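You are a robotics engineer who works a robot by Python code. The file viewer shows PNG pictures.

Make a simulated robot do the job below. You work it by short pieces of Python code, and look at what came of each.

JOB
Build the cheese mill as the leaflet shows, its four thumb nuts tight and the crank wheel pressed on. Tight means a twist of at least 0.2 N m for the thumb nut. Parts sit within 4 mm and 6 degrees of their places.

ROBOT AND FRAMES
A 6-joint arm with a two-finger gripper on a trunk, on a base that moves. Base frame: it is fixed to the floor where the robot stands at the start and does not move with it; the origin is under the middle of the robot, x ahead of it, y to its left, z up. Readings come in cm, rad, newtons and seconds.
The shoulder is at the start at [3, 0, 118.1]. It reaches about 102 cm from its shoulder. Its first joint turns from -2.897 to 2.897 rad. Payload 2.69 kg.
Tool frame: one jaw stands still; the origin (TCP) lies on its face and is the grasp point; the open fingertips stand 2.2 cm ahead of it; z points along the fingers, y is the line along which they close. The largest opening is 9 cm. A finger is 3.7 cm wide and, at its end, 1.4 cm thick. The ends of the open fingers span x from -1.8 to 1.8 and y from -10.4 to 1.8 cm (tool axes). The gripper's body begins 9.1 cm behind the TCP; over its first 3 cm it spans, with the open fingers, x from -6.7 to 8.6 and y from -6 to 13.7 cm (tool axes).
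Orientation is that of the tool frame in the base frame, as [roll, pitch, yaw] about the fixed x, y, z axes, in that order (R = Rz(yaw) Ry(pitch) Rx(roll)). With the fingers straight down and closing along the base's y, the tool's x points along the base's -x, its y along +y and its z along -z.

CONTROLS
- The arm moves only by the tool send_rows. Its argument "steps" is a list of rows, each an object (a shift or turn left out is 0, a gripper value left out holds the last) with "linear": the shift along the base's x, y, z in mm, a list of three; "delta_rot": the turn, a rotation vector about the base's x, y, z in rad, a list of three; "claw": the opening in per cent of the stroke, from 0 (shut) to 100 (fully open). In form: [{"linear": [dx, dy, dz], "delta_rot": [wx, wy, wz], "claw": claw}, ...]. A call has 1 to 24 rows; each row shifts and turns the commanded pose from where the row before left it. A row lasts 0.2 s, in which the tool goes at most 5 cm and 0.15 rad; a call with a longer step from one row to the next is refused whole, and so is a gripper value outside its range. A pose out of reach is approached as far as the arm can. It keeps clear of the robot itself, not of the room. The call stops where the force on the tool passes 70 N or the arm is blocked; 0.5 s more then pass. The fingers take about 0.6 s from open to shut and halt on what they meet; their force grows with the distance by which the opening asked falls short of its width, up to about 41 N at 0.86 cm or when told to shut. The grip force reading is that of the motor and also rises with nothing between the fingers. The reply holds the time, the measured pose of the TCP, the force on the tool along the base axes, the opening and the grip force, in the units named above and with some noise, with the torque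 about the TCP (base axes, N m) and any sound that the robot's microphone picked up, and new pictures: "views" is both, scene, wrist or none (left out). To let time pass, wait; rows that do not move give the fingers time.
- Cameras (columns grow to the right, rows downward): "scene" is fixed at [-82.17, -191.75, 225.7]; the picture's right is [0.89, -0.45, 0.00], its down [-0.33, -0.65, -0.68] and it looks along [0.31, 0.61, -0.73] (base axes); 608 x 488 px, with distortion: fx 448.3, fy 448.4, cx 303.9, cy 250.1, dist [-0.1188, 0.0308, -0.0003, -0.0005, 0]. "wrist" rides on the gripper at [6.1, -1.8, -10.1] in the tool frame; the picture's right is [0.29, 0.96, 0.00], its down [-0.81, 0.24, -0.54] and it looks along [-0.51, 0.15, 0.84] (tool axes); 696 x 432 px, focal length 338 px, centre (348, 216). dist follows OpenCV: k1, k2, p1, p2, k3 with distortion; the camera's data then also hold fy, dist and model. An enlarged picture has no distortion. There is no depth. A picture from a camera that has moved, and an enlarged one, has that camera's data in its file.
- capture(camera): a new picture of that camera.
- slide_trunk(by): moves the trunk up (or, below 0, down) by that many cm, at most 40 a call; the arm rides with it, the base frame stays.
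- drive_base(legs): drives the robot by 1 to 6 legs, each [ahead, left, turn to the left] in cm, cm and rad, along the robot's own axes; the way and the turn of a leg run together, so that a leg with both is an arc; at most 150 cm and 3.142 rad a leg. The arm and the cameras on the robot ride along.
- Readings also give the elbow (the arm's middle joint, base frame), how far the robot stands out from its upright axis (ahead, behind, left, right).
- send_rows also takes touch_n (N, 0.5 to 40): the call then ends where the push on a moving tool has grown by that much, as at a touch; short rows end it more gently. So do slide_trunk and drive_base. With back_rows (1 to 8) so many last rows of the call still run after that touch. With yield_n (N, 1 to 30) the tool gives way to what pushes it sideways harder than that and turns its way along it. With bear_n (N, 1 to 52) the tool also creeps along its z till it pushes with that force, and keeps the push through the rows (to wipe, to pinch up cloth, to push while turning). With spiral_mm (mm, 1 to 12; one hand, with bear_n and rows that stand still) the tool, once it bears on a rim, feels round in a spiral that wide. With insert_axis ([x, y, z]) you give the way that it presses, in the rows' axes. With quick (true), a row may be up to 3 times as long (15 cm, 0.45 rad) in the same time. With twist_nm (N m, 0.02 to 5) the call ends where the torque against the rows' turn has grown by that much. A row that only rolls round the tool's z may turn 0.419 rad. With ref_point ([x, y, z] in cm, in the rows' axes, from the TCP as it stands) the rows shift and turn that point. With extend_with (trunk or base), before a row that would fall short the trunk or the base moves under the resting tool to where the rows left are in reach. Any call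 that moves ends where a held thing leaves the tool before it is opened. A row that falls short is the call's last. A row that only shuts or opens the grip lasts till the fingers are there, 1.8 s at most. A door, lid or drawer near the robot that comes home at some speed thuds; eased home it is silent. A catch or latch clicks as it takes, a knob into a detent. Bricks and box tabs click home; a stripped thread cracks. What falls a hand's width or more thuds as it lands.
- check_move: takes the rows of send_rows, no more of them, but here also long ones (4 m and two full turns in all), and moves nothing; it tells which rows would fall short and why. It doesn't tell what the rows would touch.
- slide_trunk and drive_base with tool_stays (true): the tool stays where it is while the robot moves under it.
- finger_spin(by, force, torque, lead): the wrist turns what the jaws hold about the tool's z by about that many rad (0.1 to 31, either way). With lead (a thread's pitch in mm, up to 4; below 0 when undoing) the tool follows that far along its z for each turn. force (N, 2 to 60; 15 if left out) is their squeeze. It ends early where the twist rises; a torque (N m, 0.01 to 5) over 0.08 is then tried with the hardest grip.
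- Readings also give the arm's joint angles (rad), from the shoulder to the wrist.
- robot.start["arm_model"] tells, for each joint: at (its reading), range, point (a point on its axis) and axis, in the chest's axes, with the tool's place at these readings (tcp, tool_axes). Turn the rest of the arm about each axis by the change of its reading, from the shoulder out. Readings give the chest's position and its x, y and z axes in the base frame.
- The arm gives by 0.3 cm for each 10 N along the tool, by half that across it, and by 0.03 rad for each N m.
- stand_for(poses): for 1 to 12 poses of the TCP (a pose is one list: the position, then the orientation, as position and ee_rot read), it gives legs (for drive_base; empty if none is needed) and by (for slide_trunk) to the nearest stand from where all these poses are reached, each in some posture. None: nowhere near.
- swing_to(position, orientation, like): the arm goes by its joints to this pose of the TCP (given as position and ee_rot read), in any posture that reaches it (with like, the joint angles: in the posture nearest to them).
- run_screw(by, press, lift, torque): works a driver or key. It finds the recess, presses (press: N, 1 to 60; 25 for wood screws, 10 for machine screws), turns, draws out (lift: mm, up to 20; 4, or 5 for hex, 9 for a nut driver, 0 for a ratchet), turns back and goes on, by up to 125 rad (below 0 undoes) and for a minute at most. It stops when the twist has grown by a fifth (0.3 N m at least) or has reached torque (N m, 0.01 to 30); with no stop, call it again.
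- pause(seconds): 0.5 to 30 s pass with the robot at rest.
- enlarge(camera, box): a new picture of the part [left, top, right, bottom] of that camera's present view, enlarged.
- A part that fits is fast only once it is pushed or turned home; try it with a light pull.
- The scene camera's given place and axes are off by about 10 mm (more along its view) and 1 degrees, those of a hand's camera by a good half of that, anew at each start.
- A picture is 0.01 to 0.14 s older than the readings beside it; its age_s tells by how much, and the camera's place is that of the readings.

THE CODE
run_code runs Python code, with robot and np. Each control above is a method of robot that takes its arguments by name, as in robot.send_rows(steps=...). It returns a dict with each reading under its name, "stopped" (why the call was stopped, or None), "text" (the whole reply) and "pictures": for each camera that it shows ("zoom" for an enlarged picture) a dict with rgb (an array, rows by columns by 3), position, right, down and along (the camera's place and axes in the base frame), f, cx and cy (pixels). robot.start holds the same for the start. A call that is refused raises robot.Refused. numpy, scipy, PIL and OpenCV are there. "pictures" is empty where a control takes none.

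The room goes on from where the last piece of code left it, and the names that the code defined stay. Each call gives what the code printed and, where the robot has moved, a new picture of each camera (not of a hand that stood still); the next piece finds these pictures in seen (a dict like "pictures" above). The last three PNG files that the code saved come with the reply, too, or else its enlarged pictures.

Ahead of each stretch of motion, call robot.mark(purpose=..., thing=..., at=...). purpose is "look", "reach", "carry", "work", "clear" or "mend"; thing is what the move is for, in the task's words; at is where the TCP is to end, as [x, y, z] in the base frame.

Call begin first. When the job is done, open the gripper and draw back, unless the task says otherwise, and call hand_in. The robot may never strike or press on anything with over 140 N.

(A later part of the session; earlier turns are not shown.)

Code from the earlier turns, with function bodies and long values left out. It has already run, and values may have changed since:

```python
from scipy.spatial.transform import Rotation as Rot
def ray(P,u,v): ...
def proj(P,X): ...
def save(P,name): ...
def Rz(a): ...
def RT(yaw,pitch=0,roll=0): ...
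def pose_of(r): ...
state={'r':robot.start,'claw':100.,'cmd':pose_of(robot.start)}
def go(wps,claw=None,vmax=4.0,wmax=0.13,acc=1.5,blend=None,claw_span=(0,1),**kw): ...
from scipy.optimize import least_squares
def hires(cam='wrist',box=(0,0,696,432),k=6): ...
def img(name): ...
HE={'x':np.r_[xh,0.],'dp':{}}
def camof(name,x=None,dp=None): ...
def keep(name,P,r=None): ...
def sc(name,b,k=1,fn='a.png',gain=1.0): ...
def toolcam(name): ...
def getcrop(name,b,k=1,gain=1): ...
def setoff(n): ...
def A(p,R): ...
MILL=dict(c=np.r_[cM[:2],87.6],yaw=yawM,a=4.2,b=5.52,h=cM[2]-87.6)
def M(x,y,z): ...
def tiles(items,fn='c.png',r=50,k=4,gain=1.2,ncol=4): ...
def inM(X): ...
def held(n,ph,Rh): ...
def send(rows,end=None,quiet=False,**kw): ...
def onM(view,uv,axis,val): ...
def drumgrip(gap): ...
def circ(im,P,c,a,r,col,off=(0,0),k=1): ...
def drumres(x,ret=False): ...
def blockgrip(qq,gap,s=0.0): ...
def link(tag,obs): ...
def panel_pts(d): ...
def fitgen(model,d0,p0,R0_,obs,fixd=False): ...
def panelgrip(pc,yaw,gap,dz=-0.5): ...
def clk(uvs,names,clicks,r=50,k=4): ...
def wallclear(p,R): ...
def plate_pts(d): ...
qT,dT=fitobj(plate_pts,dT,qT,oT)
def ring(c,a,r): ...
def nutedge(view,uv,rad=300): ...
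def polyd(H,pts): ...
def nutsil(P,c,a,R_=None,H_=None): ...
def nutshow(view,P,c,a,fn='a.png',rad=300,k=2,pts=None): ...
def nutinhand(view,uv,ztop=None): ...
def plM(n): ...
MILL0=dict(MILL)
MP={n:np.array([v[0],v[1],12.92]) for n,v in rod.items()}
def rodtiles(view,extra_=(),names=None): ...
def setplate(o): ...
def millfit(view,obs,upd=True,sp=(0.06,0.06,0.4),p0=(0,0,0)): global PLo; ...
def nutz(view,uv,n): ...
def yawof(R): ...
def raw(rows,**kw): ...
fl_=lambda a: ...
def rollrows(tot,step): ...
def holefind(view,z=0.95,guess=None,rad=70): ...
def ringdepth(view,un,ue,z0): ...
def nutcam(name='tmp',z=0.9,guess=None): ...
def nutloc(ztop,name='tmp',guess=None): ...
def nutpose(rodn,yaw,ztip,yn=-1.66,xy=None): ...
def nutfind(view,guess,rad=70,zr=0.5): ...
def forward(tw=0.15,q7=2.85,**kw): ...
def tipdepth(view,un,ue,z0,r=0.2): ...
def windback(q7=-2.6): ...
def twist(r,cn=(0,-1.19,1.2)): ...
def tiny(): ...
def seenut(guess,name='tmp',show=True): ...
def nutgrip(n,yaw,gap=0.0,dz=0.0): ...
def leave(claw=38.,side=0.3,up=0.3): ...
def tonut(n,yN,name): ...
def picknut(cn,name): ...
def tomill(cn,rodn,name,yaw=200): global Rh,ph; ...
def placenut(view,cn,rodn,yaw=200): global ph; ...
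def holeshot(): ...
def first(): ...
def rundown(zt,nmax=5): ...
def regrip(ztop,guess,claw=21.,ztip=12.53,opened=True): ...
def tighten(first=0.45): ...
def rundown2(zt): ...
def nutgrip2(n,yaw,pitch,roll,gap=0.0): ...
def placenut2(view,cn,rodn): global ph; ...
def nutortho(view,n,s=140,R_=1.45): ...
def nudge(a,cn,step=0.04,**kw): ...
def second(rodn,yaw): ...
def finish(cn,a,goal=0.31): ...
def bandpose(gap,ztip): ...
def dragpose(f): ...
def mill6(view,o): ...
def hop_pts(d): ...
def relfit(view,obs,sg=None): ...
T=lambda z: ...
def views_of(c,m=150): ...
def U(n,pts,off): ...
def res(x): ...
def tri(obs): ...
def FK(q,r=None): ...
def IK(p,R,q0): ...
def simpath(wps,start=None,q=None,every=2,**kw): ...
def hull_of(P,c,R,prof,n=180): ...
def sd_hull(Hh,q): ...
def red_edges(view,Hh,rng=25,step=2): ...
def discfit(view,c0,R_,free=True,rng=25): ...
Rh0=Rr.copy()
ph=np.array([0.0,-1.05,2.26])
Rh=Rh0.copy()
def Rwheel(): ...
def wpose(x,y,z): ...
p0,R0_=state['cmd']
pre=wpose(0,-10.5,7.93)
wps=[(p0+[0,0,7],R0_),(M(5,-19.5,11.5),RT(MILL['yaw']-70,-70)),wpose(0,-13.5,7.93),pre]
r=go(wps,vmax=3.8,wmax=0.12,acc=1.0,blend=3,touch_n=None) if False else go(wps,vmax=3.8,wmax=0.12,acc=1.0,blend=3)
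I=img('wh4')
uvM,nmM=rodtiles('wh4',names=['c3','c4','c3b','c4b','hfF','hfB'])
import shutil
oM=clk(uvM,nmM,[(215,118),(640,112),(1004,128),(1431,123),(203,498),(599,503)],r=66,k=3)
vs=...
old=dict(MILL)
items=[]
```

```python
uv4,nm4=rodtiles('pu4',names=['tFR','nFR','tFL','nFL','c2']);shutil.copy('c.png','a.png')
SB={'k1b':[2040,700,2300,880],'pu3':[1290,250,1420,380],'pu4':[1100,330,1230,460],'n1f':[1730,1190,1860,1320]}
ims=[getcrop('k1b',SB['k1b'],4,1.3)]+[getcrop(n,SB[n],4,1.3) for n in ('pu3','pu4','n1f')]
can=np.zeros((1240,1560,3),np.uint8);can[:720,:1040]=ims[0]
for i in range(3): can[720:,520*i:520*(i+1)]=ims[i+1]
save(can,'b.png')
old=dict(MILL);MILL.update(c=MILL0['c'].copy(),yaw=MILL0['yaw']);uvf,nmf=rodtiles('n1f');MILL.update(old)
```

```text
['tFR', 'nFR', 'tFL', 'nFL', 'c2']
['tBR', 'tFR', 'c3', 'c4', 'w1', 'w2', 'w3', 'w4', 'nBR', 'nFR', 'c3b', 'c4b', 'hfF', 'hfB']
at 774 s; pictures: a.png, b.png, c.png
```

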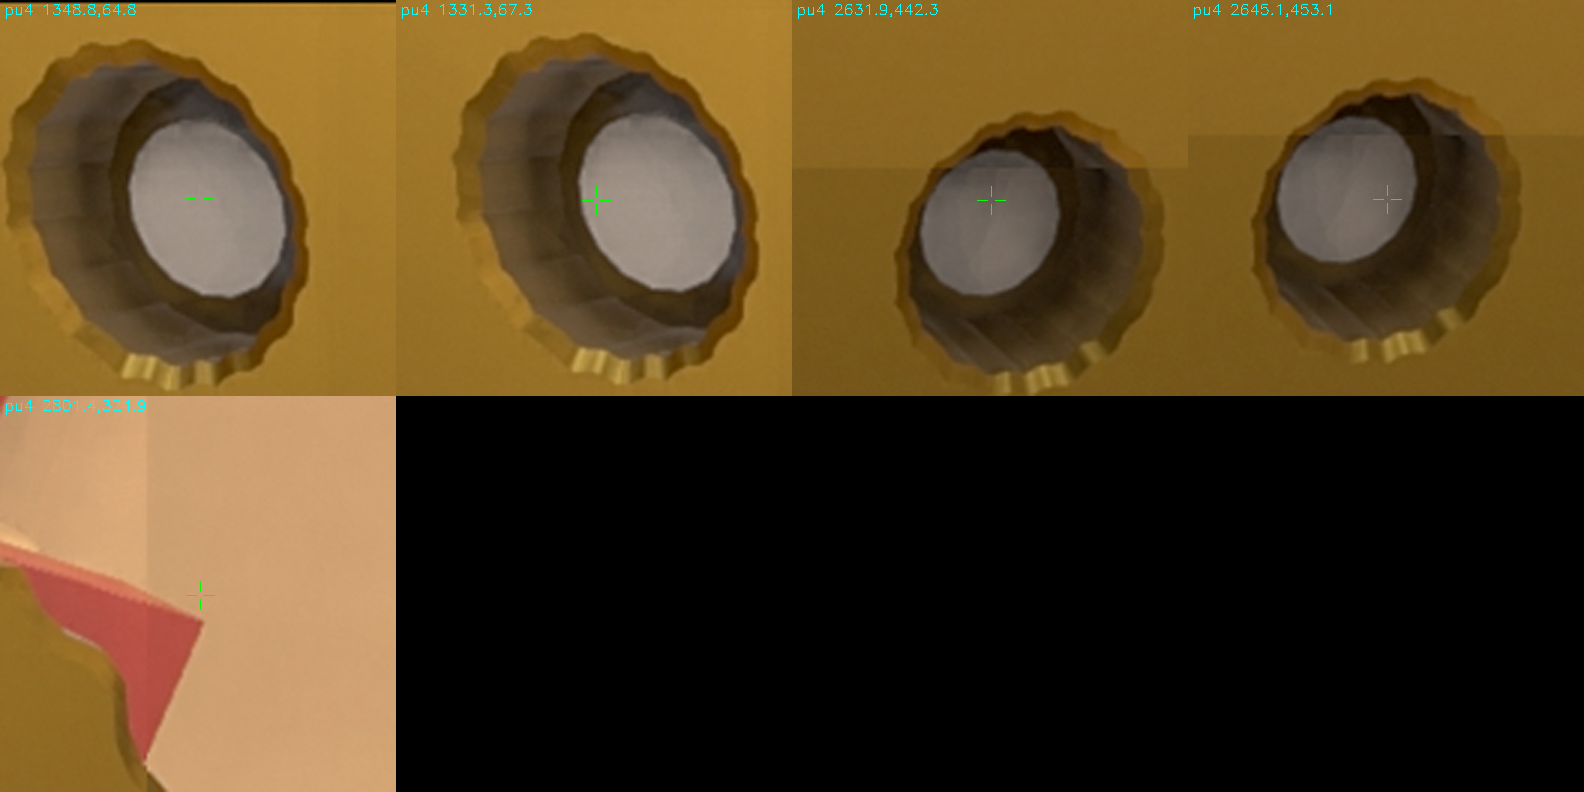

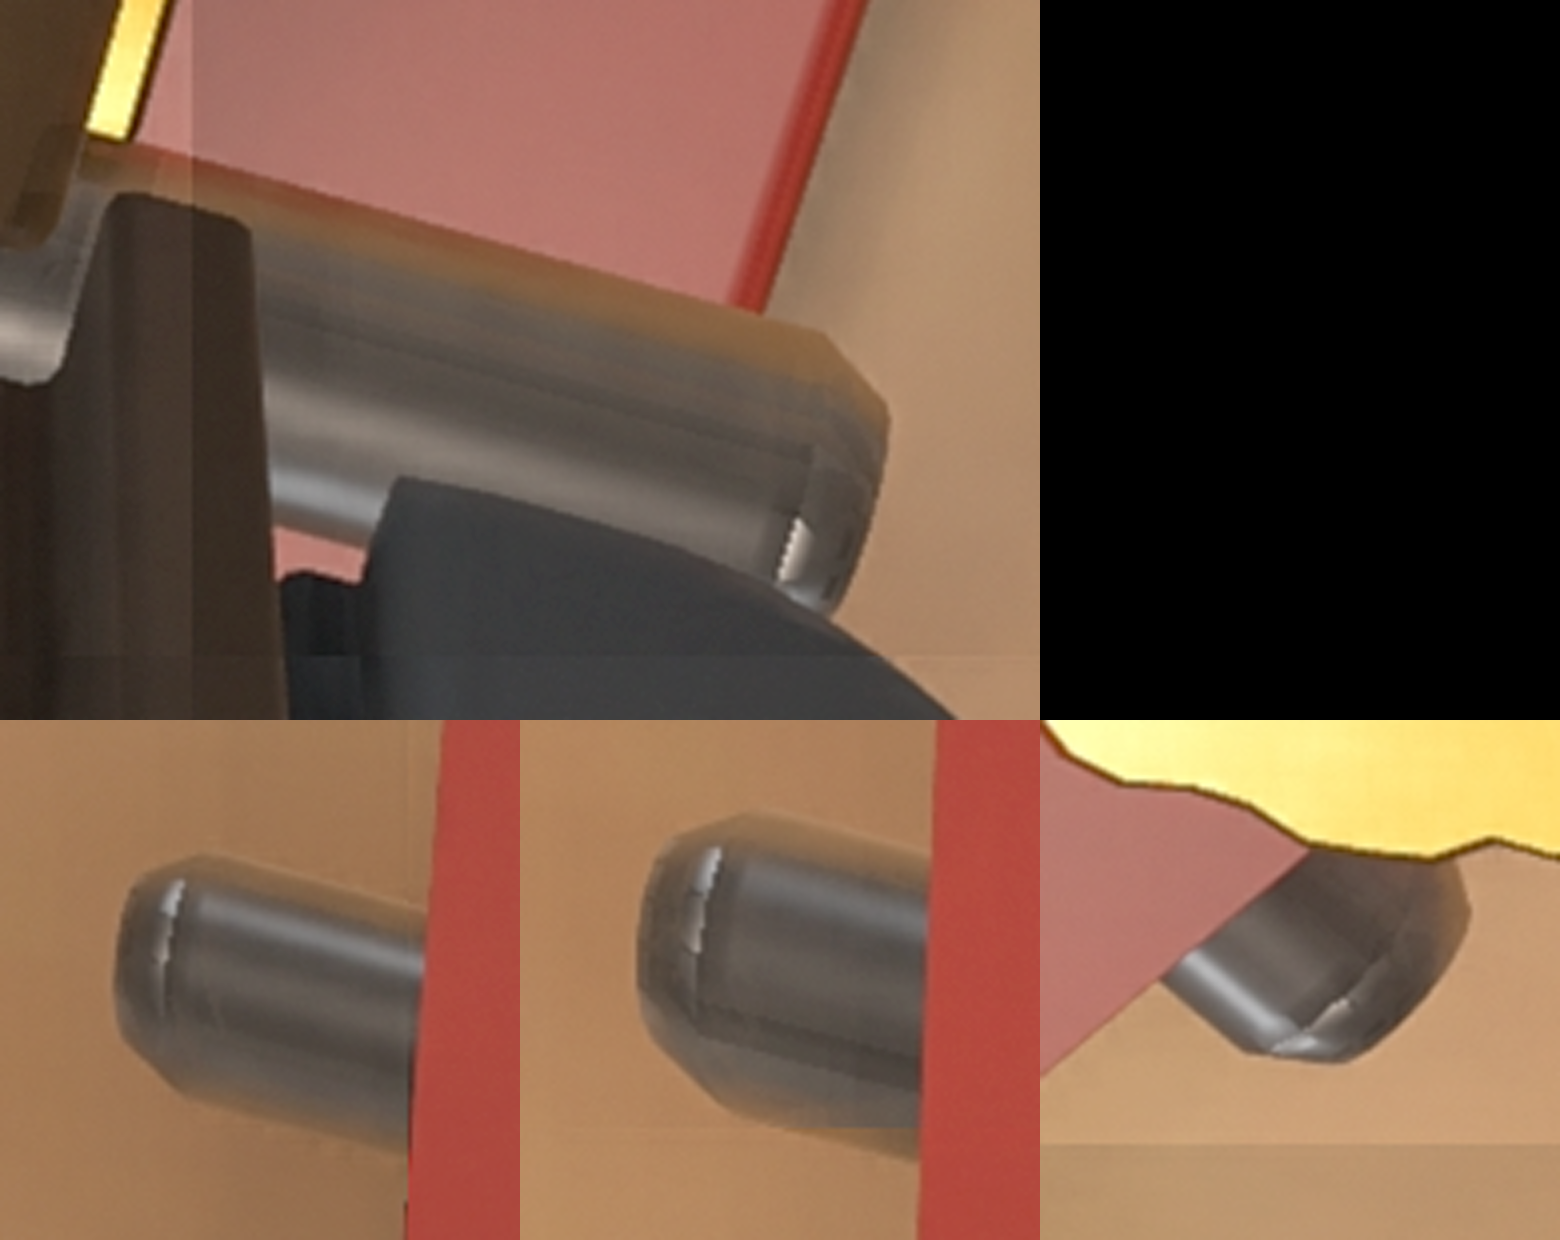

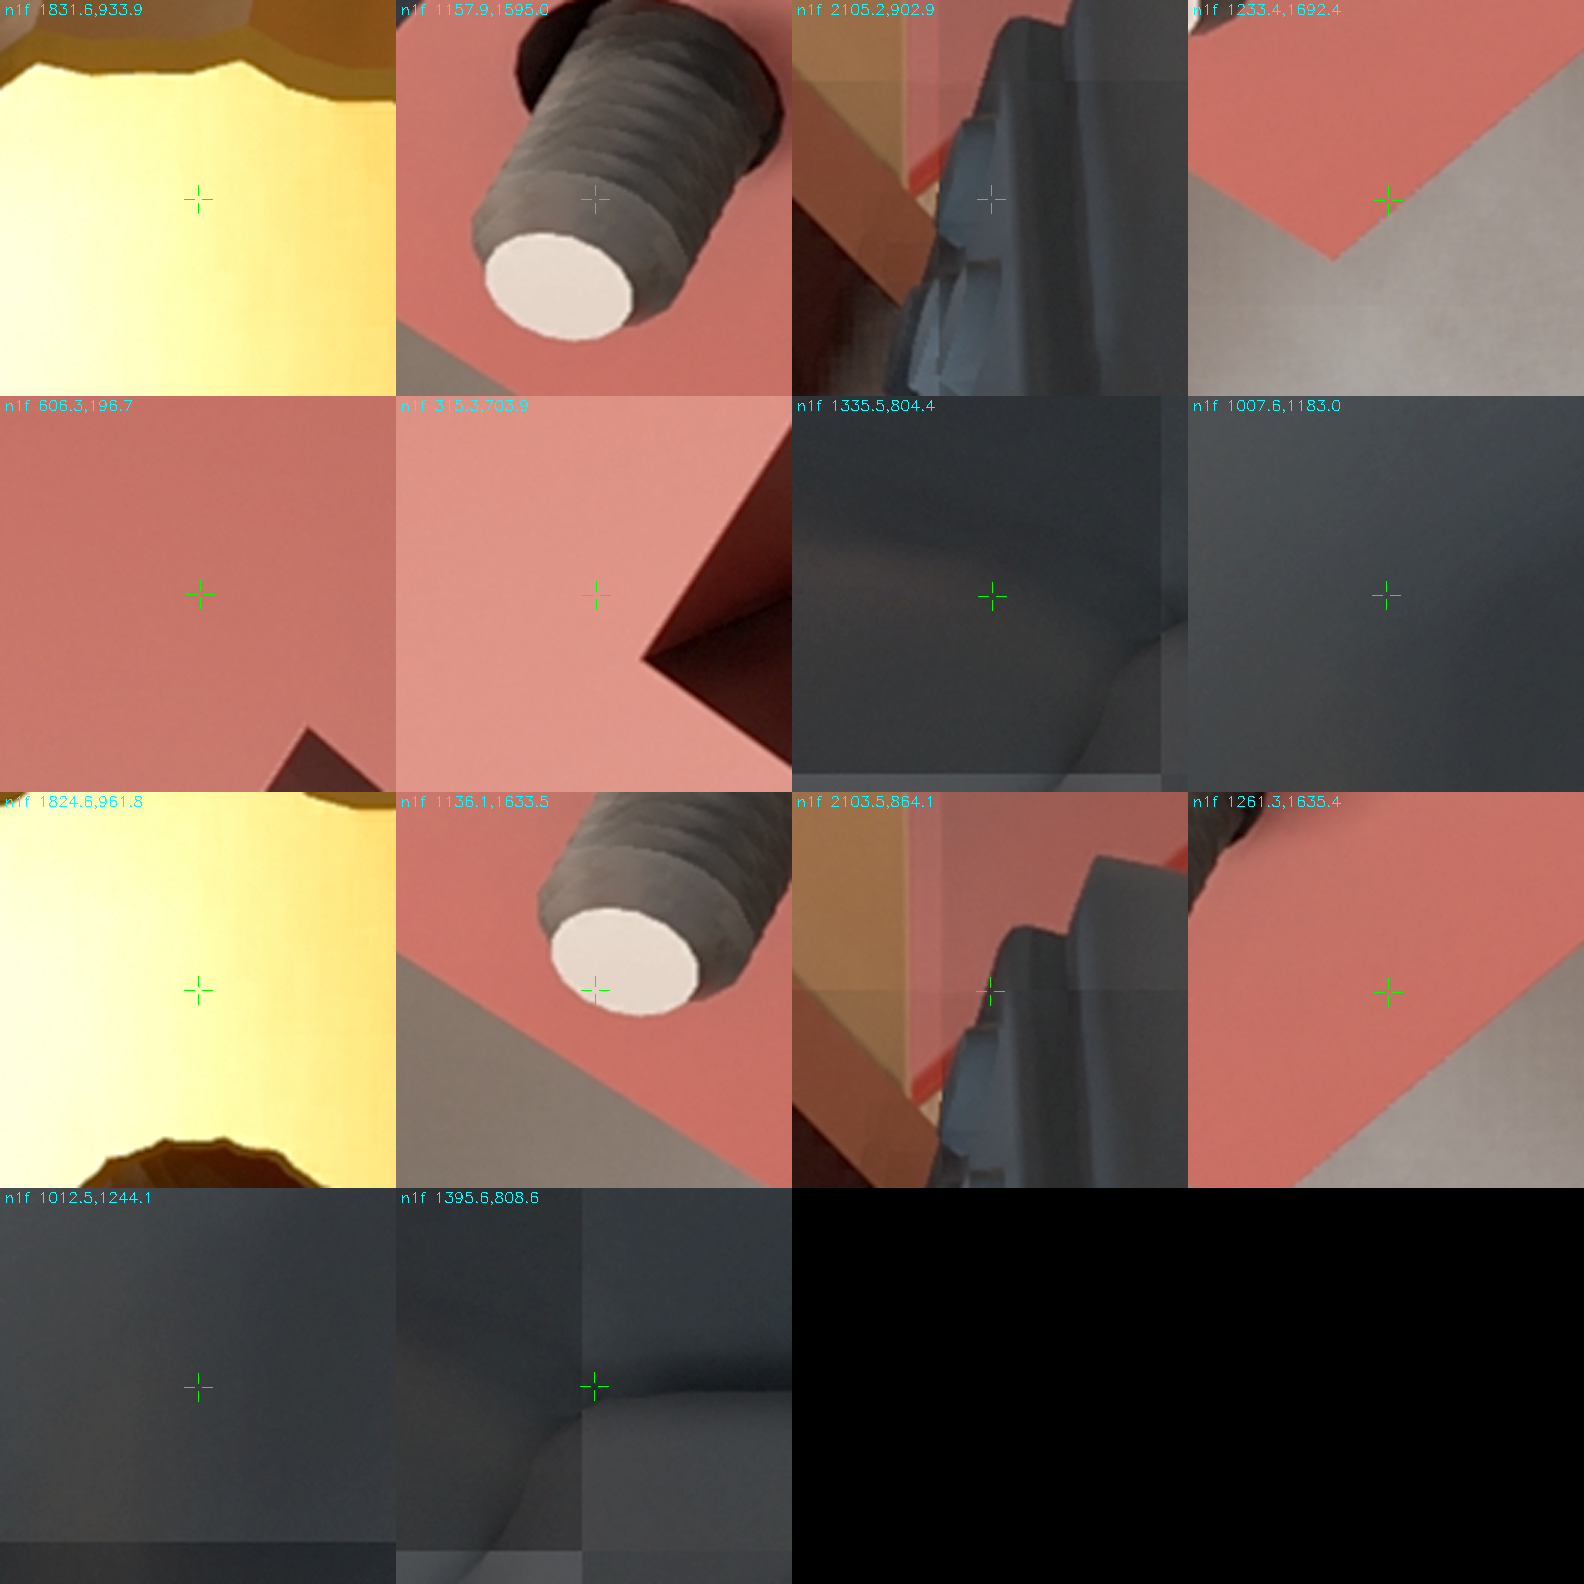

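```python
relfit('pu4',clk(uv4,nm4,[(208,207),(606,208),(990,223),(1386,221),(203,622)],r=66,k=3))
of=clk(uvf,nmf,[None,(559,286),None,(1332,261),(307,727),(641,659)],r=66,k=3)
cur=dict(MILL)
def mrays(view,uvs,mill):
    out=[]
    for u in uvs:
        o,d=ray(camof(view),*u);Rm=Rz(mill['yaw']);out.append((Rm.T@(o-mill['c']),Rm.T@d))
    return out
dpo=HE['dp'].get('n1f');HE['dp']['n1f']=np.zeros(6)
def rf(x):
    P=camof('n1f',dp=np.r_[0,0,x[3],x[4],x[5],0]);return np.r_[np.concatenate([(proj(P,MILL0['c']+[x[0],x[1],0]+Rz(MILL0['yaw']+x[2])@MP[k])[0]-u)/2 for k,u in of.items()]),x[3]/0.08,x[4]/0.002,x[5]/0.002]
s=least_squares(rf,np.zeros(6),x_scale=[.1,.1,.5,.1,.002,.002]);print(s.x,s.fun.round(1));HE['dp']['n1f']=np.r_[0,0,s.x[3:],0];mf=dict(c=MILL0['c']+[s.x[0],s.x[1],0],yaw=MILL0['yaw']+s.x[2])
def UU(n,pts,off): return [(np.array(p,float)-off+.5)/4-.5+SB[n][:2] for p in pts]
RY={'k1b':mrays('k1b',UU('k1b',[(140,143),(730,306),(820,332),(278,526),(360,548)],np.array([0,0])),MILL0),
'pu3':mrays('pu3',UU('pu3',[(215,853),(415,905),(185,1095),(400,1153)],np.array([0,720])),cur),
'pu4':mrays('pu4',UU('pu4',[(755,812),(925,860),(725,1110),(915,1163)],np.array([520,720])),cur),
'n1f':mrays('n1f',UU('n1f',[(1168,978),(1245,1050)],np.array([1040,720])),mf)}
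def dist2(o,d,x): d2=d[[0,2]]/np.linalg.norm(d[[0,2]]);v=x-o[[0,2]];return v[0]*d2[1]-v[1]*d2[0]
for use in (list(RY),['pu3','pu4','n1f'],['pu3','pu4','k1b']):
    s=least_squares(lambda x:[abs(dist2(o,d,x[:2]))-x[2] for n in use for o,d in RY[n]],[0,7.93,0.4]);print(use,s.x,s.fun.round(3))
for n,pt,off,ml in (('k1b',(868,520),(0,0),MILL0),('pu3',(115,965),(0,720),cur),('pu4',(637,960),(520,720),cur)):
    o,d=mrays(n,UU(n,[pt],np.array(off)),ml)[0];print(n,'end',o+d*(8.17-o[2])/d[2])
HE['dp']['wh4']=np.zeros(6)
def relfit2(view,obs,sp=0.3,sr=0.005,sg=None):
    def res(x):
        P=camof(view,dp=x)
        return np.r_[np.concatenate([(proj(P,M(*MP[n]))[0]-u)/(sg or {}).get(n,1.5) for n,u in obs.items()]),x[:3]/sp,x[3:]/sr]
    s=least_squares(res,np.zeros(6),x_scale=[.1]*3+[.003]*3);HE['dp'][view]=s.x;print('relfit',s.fun[:-6].round(1),s.x)
for sr in (0.001,0.005,0.02):
    relfit2('wh4',oM,sr=sr,sg={'hfF':5,'hfB':5});pp,RR=held('wh4',ph,Rh);print('  wheel inner centre',inM(pp-0.8*RR[:,2]),'axis',Rz(MILL['yaw']).T@RR[:,2])
```

```text
relfit [ 0.   0.1 -0.1  0.2  0.3 -0.1  0.3  0.3 -0.5 -0.5] [-0.037  0.001 -0.003 -0.001  0.     0.004]
[-0.15  -0.187 -1.683 -0.115 -0.    -0.   ] [-0.4 -1.7  0.4  1.1  0.2  0.2 -0.1  0.2 -1.4 -0.2 -0.1]
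['k1b', 'pu3', 'pu4', 'n1f'] [0.003 7.723 0.414] [ 0.042  0.05   0.048 -0.076 -0.078 -0.006  0.003 -0.047 -0.048 -0.029 -0.033 -0.029 -0.024  0.106  0.121]
['pu3', 'pu4', 'n1f'] [-0.054  7.921  0.384] [ 0.005  0.014 -0.004 -0.005 -0.006 -0.01   0.002  0.007 -0.008  0.006]
['pu3', 'pu4', 'k1b'] [0.024 7.589 0.394] [ 0.01   0.019 -0.02  -0.021 -0.02  -0.024  0.006  0.012  0.003  0.011  0.009  0.008  0.007]
k1b end [ 0.208 -8.934  8.17 ]
pu3 end [-0.066 -8.901  8.17 ]
pu4 end [-0.048 -8.902  8.17 ]
relfit [-0.3  0.6 -0.4  1.3  0.5 -1.4 -0.3 -1.4  1.6  2.   0.9  1.7] [-0.035 -0.223 -0.177 -0.    -0.    -0.   ]
  wheel inner centre [  0.075 -10.652   7.69 ] axis [-0.006 -1.     0.011]
relfit [-0.4  0.8 -0.4  1.1  0.4 -1.3 -0.2 -1.4  1.5  1.5  0.9  1.3] [-0.067 -0.241 -0.146 -0.005 -0.001 -0.004]
  wheel inner centre [  0.056 -10.669   7.707] axis [-0.01  -1.     0.015]
relfit [-0.2  1.2 -0.3  1.   0.4 -1.4 -0.1 -1.2  0.8  0.5  0.3  0.4] [-0.209 -0.272 -0.089 -0.013 -0.003 -0.021]
  wheel inner centre [ -0.031 -10.689   7.737] axis [-0.027 -0.999  0.023]
at 774 s; pictures: none, as the robot has not moved
```

```python
P=toolcam('wh4');b=[1250,280,2550,1850];k=0.9;im=getcrop('wh4',b,k,1.5);ax=Rh[:,2]
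save(im,'b.png');im=im.copy()
for h,rr,col in ((0,3.97,(0,255,0)),(-0.2,4.17,(255,255,0)),(-0.6,4.17,(255,255,0)),(0,1.1,(0,255,0)),(0.8,1.1,(0,255,255)),(1.45,1.1,(255,255,255))): circ(im,P,ph+ax*h,ax,rr,col,b[:2],k)
for h in (0.5,3.95): circ(im,P,ph+Rh@[3.2,0,h],ax,0.78,(255,0,255),b[:2],k)
save(im,'a.png');print(Rh,'k1b' in HE['dp'],HE['dp'].get('k1b'))
```

```text
[[-1.    -0.008  0.002]
 [-0.008  1.     0.003]
 [-0.002  0.003 -1.   ]] True [-0.005  0.013 -0.019  0.001 -0.     0.   ]
at 774 s; pictures: b.png, a.png
```

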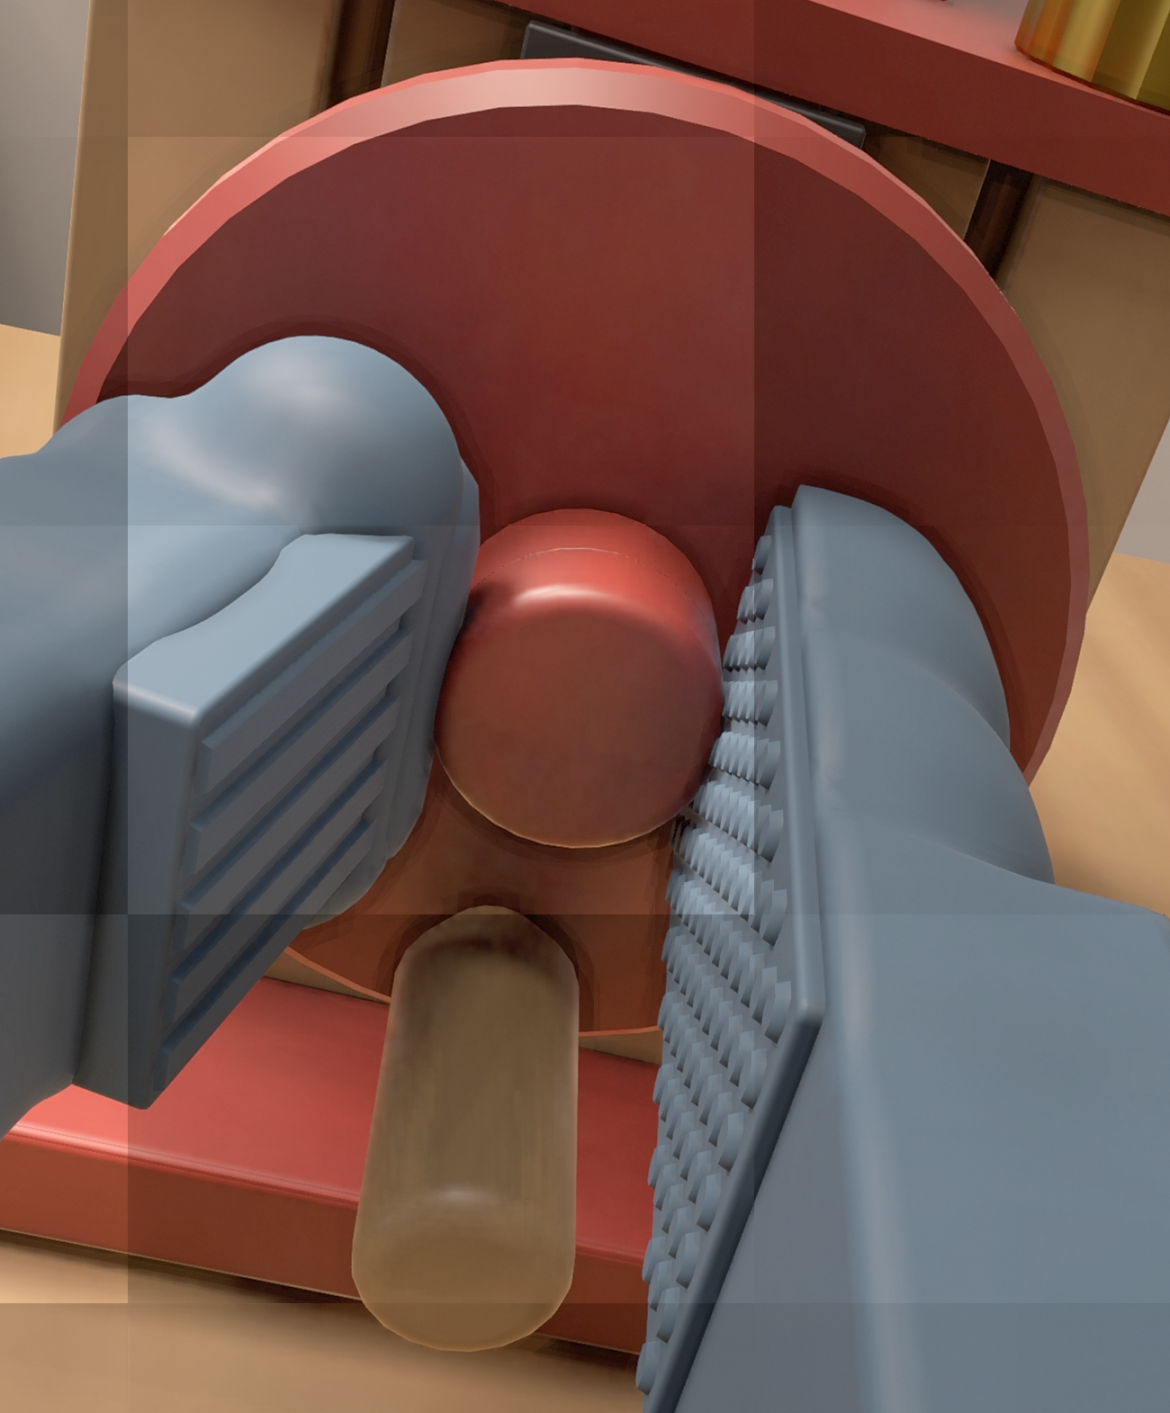

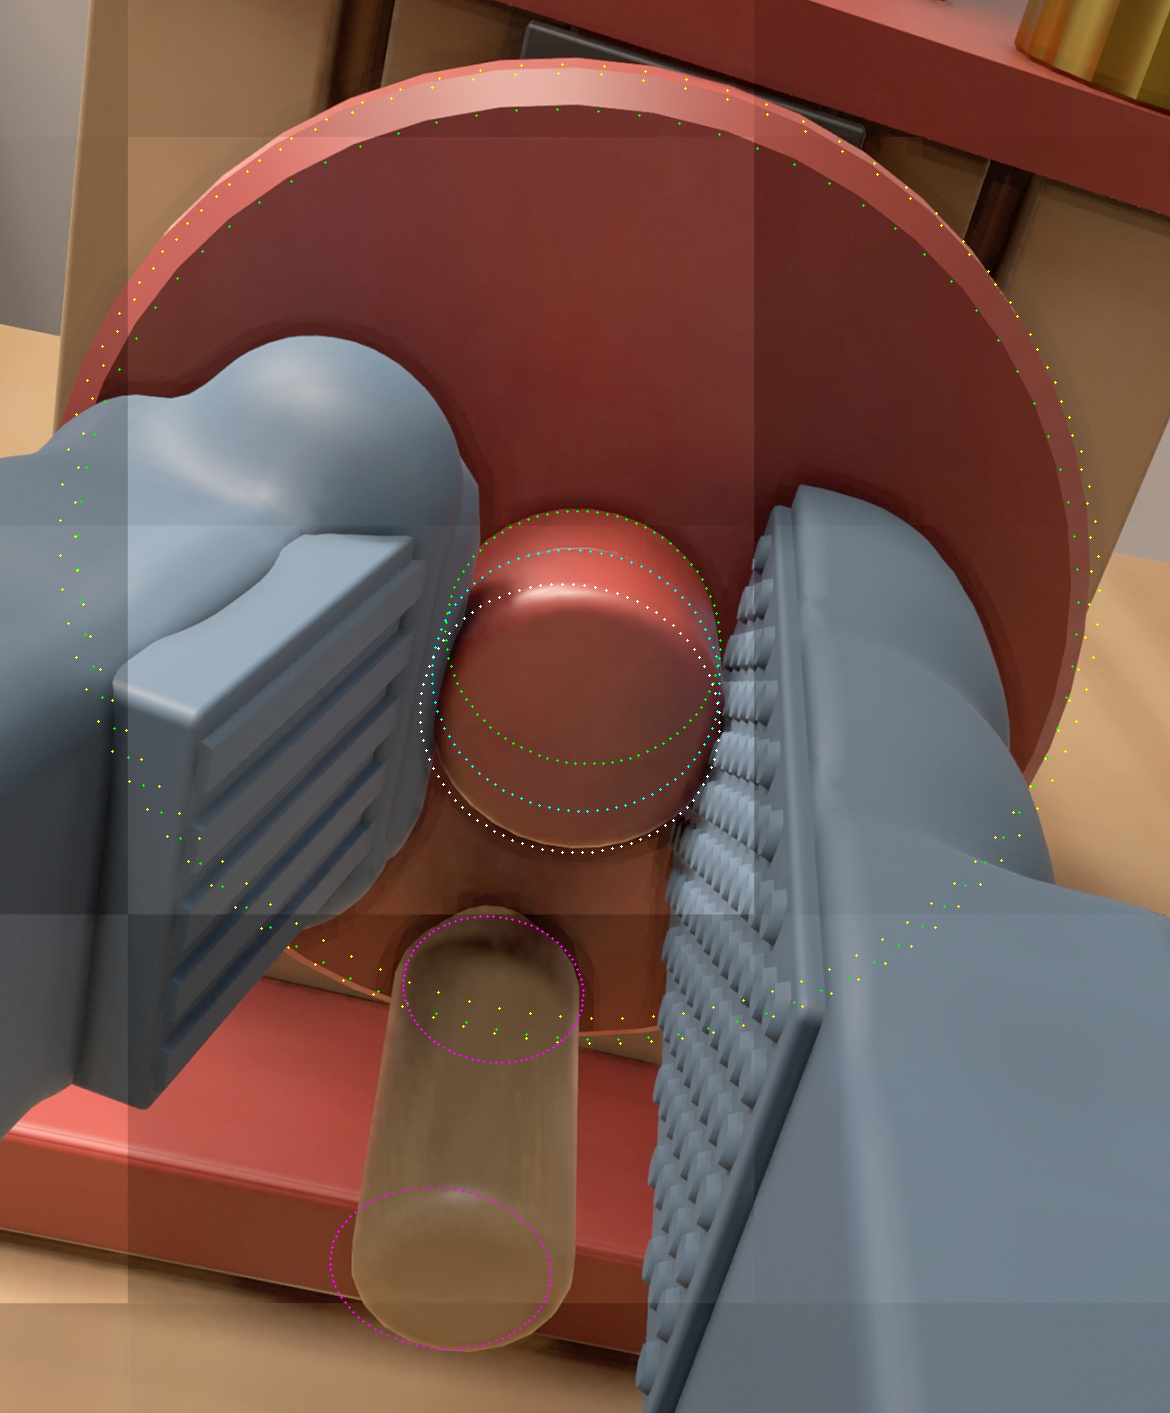

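```python
def UW(pts,b=b,k=k): return np.array([(np.array(p,float)+.5)/k-.5+b[:2] for p in pts])
eF=UW([(100,392),(130,335),(175,268),(230,215),(295,170),(360,137),(430,115),(500,106),(575,104),(650,111),(725,128),(795,160),(860,200),(920,248),(970,305),(1010,365),(1045,435),(1066,505),(1072,575),(1066,645),(1050,715),(1027,778),(295,948),(385,997),(590,1032),(650,1029)])
eB=UW([(485,541),(530,517),(580,509),(640,520),(690,562)]);eT=UW([(445,770),(480,812),(530,840),(590,847),(650,832)]);eH=UW([(392,1000),(353,1250),(579,1000),(575,1250),(460,1351),(400,1335),(530,1335)])
def wheelfit(view,eF,eB,eT,eH,c0,R0_):
    P=toolcam(view)
    def f(x):
        R=Rot.from_rotvec(x[3:6]).as_matrix()@R0_;c=x[:3]
        return np.r_[sd_hull(hull_of(P,c,R,[(3.96,0)]),eF),sd_hull(hull_of(P,c,R,[(x[6],0)]),eB),sd_hull(hull_of(P,c,R,[(x[6],1.45),(x[6]-0.05,1.55),(x[6]-0.15,1.6)]),eT),sd_hull(hull_of(P,c+R@[3.2,0,0],R,[(0.79,0.6),(0.79,3.9),(0.7,4.1),(0.55,4.2)]),eH)/2,(x[6]-1.1)/0.005]
    s=least_squares(f,np.r_[c0,0,0,0,1.1],loss='soft_l1',f_scale=2,x_scale=[.1]*3+[.01]*3+[.1]);print(s.x[:3],np.degrees(s.x[3:6]),s.x[6],s.fun.round(1))
    return s.x[:3],Rot.from_rotvec(s.x[3:6]).as_matrix()@R0_
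ph,Rh=wheelfit('wh4',eF,eB,eT,eH,ph,Rh0)
relfit2('wh4',oM,sr=0.003,sg={'hfF':5,'hfB':5,'c3b':3,'c4b':3});pp,RR=held('wh4',ph,Rh);print('  wheel inner centre',inM(pp-0.8*RR[:,2]),'axis',Rz(MILL['yaw']).T@RR[:,2],'handle',Rz(MILL['yaw']).T@RR[:,0])
print('block top corners',onM('wh4',UW([(527,20)])[0],1,-6.93),onM('wh4',UW([(866,127)])[0],1,-6.93))
print('frame ends',onM('wh4',UW([(62,320)])[0],1,-6.55),onM('wh4',UW([(1110,560)])[0],1,-6.55))
```

```text
[ 0.046 -1.084  2.248] [ 2.711 -0.366  0.268] 1.0836493082165057 [-0.1 -1.5  1.9  1.7  1.8  3.3  3.2 -0.1 -0.6  0.5  2.4 -1.2 -3.  -2.6 -4.3 -4.2 -0.9  1.9  1.2 -0.2  0.6  3.9 -1.8  1.7 -0.9  0.3 -0.9 -2.6 -2.   1.7  0.1
 -2.4 -0.9  0.5  0.5  2.6  1.6 -1.8 -1.7  0.8 -2.5 -2.7 -0.4 -3.3]
relfit [-0.2  0.  -0.4  0.3  0.3 -1.  -0.1 -1.1  1.6  1.6  0.9  1.4] [-0.044 -0.232 -0.173 -0.002 -0.001 -0.002]
  wheel inner centre [ -0.002 -10.673   7.728] axis [ 0.04  -0.999  0.019] handle [-0.004 -0.019 -1.   ]
block top corners [-1.607 -6.93  11.313] [ 1.577 -6.93  11.318]
frame ends [-5.446 -6.55   7.34 ] [ 5.513 -6.55   7.879]
at 774 s; pictures: none, as the robot has not moved
```

```python
setoff('wh4')
SX,SZ=-0.02,7.92
T=lambda y: A(*wpose(SX,y,SZ))
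r=go([T(-9.5),T(-7.4)],vmax=0.3,acc=0.3,blend=0.1,touch_n=4)
def wheelnow(r=None):
    p,R=pose_of(r or state['r']);dp=HE['dp'][lastv];p=p+dp[:3];R=Rot.from_rotvec(dp[3:]).as_matrix()@R;RR=R@Rh;return inM(p+R@ph-0.8*RR[:,2]),Rz(MILL['yaw']).T@RR[:,2]
lastv='wh4';print(wheelnow())
keep('wh5',hires());uvM,nmM=rodtiles('wh5',names=['c3','c4','c3b','c4b','hfF','hfB'])
```

```text
cmd-actual [-0.04   0.17   0.204] [ 0.012 -0.     0.008]
t 777.2 pos [63.05, -1.58, 95.77] rot [0.885, -1.553, -2.551] F [0.4, -0.9, 1.1] T [0.06, 0.03, 0.02] w 1.98 ff 40.8 STOP: stopped in row 11: the force on the tool changed by as much as was asked; the commanded pose now lies on the row's line, as far along as the tool got
(array([-0.146, -8.027,  7.95 ]), array([-0.002, -1.   , -0.001]))
['c3', 'c4', 'c3b', 'c4b', 'hfF', 'hfB']
at 777 s; pictures: scene, wrist, c.png
```

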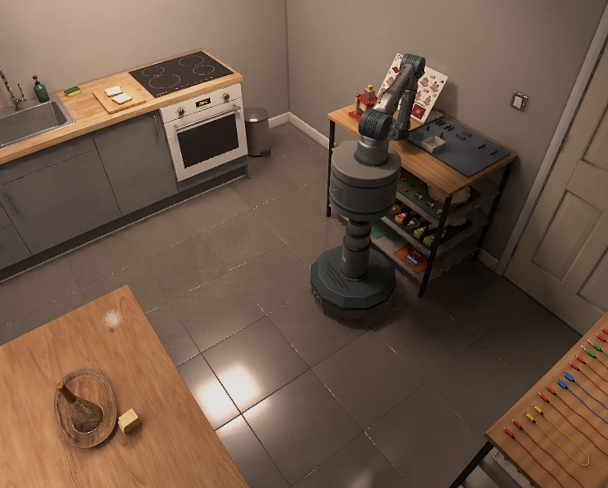

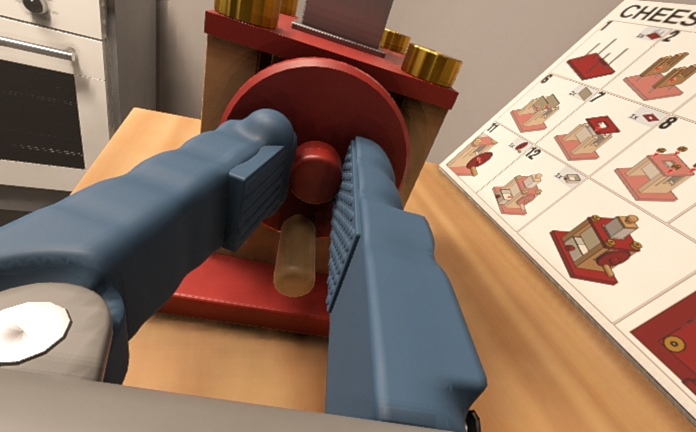

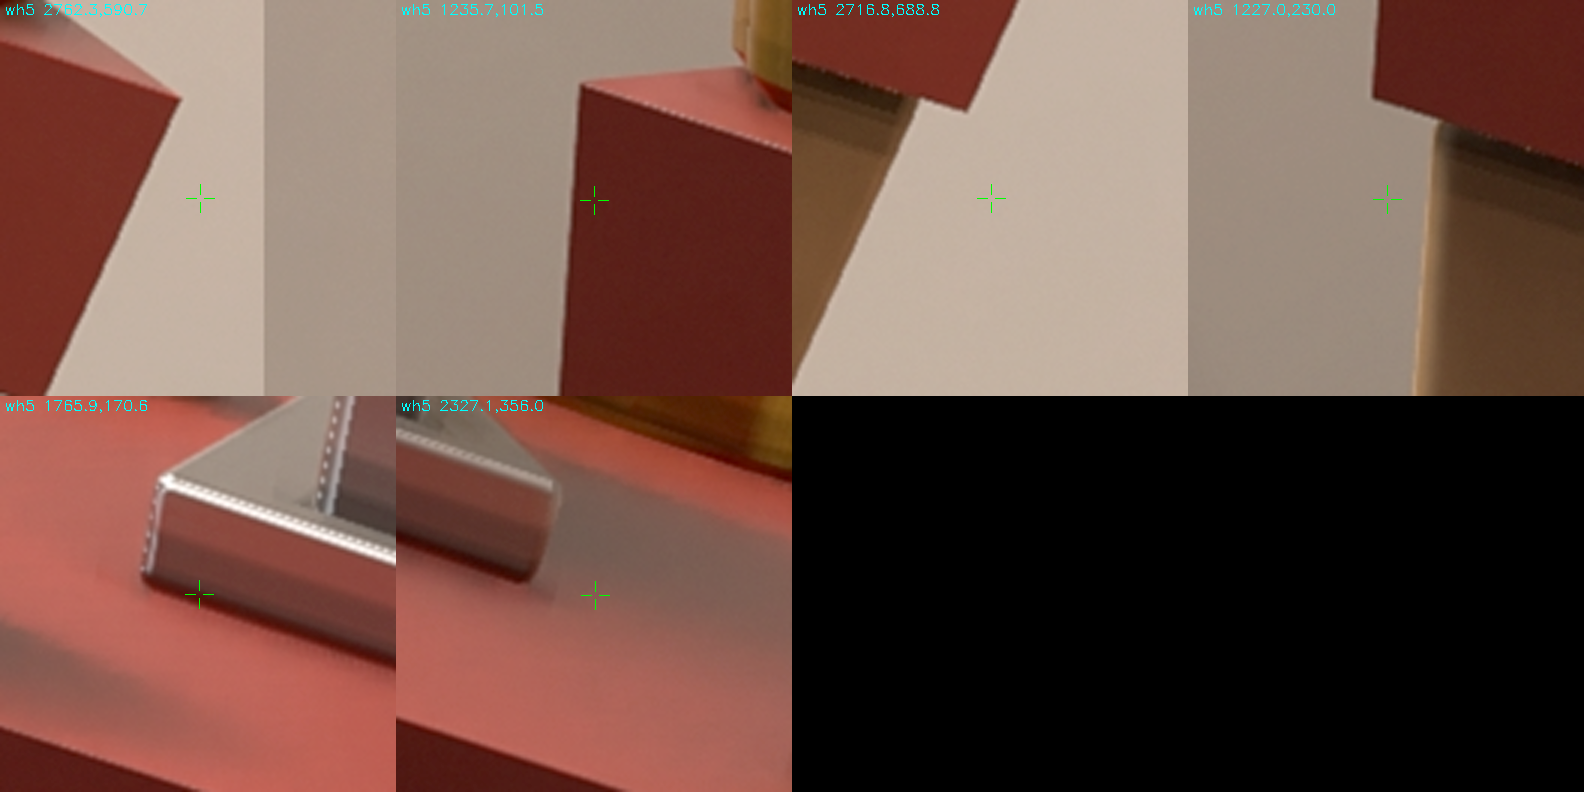

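```python
oM=clk(uvM,nmM,[(181,99),(581,83),(967,112),(1372,98),(157,476),(561,486)],r=66,k=3)
relfit2('wh5',oM,sr=0.003,sg={'hfF':5,'hfB':5,'c3b':3,'c4b':3});pp,RR=held('wh5',ph,Rh);print('  wheel inner centre',inM(pp-0.8*RR[:,2]),'axis',Rz(MILL['yaw']).T@RR[:,2]);lastv='wh5'
ey=Rz(MILL['yaw'])@[0,1,0]
robot.mark(purpose='work',thing='crank wheel',at=fl_(pose_of(state['r'])[0]+0.8*ey))
r=send([{'linear':fl_(ey*1.0)}]*14,touch_n=15)
print(wheelnow());print(r['text']);tiny()
```

```text
relfit [-0.4  0.1 -0.5  0.4  0.4 -1.2 -0.  -1.3  1.8  1.7  1.2  1.5] [ 0.074 -0.173 -0.176 -0.002 -0.001 -0.002]
  wheel inner centre [-0.064 -7.974  7.918] axis [-0.003 -1.    -0.   ]
t 780.1 pos [63.19, -0.78, 95.82] rot [0.945, -1.555, -2.618] F [1.4, -13.7, 2.1] T [-0.02, -0.02, -0.17] w 1.98 ff 40.8 STOP: None
(array([ 0.097, -7.151,  7.991]), array([-0.009, -1.   ,  0.001]))
time: 780.1
position: [63.19, -0.78, 95.82]
ee_rot: [0.945, -1.555, -2.618]
force: [1.4, -13.7, 2.1]
ft_torque: [-0.02, -0.02, -0.17]
grip_width: 1.98
finger_force: 40.8
joint angles: [-0.541, 1.091, 0.0, 2.206, 2.211, 1.674, -0.14]
elbow: [62.04, -23.43, 133.6]
joints allow a turn about the tool's z of: [3.142, -2.793]
trunk travel left (down, up): [-25.0, 29.0]
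robot x, y, heading: [26.57, -43.0, 0.003]
stands out: [50.6, 27.0, 44.4, 27.0]
chest position: [27.01, -43.01, 118.02]
chest axes: [[1.0, 0.0032, -0.0027], [-0.0032, 1.0, 0.0], [0.0027, 0.0, 1.0]]
heard: snap
at 780 s; pictures: scene, wrist, a.png
```

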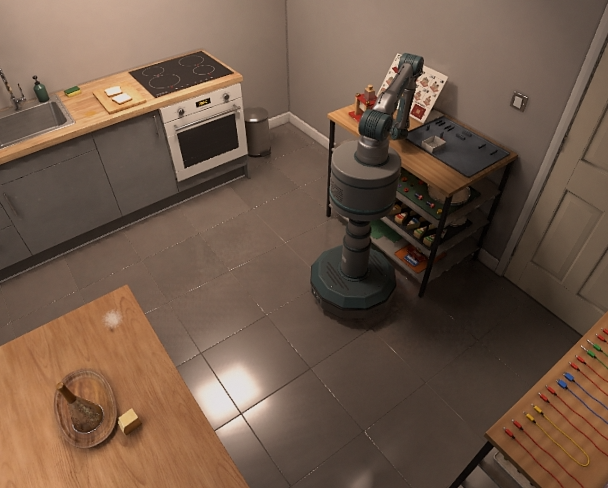

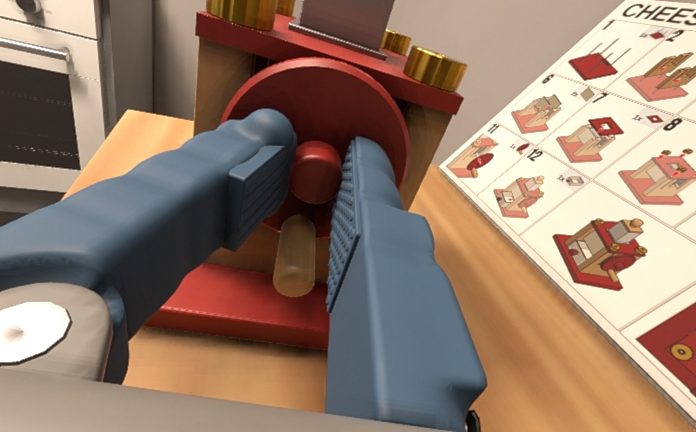

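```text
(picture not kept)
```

```python
keep('wh6',hires());uvM,nmM=rodtiles('wh6',names=['c3','c4','c3b','c4b','hfF','hfB']);shutil.copy('c.png','a.png')
r=send([{'linear':fl_(-ey*2.0)}]*2+[{'linear':fl_(-ey*1.5)}]*3+[{},{}])
print(wheelnow());print([l for l in r['text'].split('\n') if 'heard' in l or 'force' in l])
keep('wh7',hires());uvM7,nmM7=rodtiles('wh7',names=['c3','c4','c3b','c4b','hfF','hfB'])
```

```text
['c3', 'c4', 'c3b', 'c4b', 'hfF', 'hfB']
t 781.6 pos [63.22, -0.99, 95.76] rot [0.949, -1.554, -2.621] F [2.0, 2.4, 2.0] T [0.0, 0.03, -0.24] w 1.98 ff 40.5 STOP: None
(array([ 0.133, -7.36 ,  7.932]), array([-0.008, -1.   ,  0.001]))
['force: [2.0, 2.4, 2.0]', 'mean force: [1.34, 1.81, 2.54]', 'finger_force: 40.5']
['c3', 'c4', 'c3b', 'c4b', 'hfF', 'hfB']
at 782 s; pictures: scene, wrist, a.png, c.png
```

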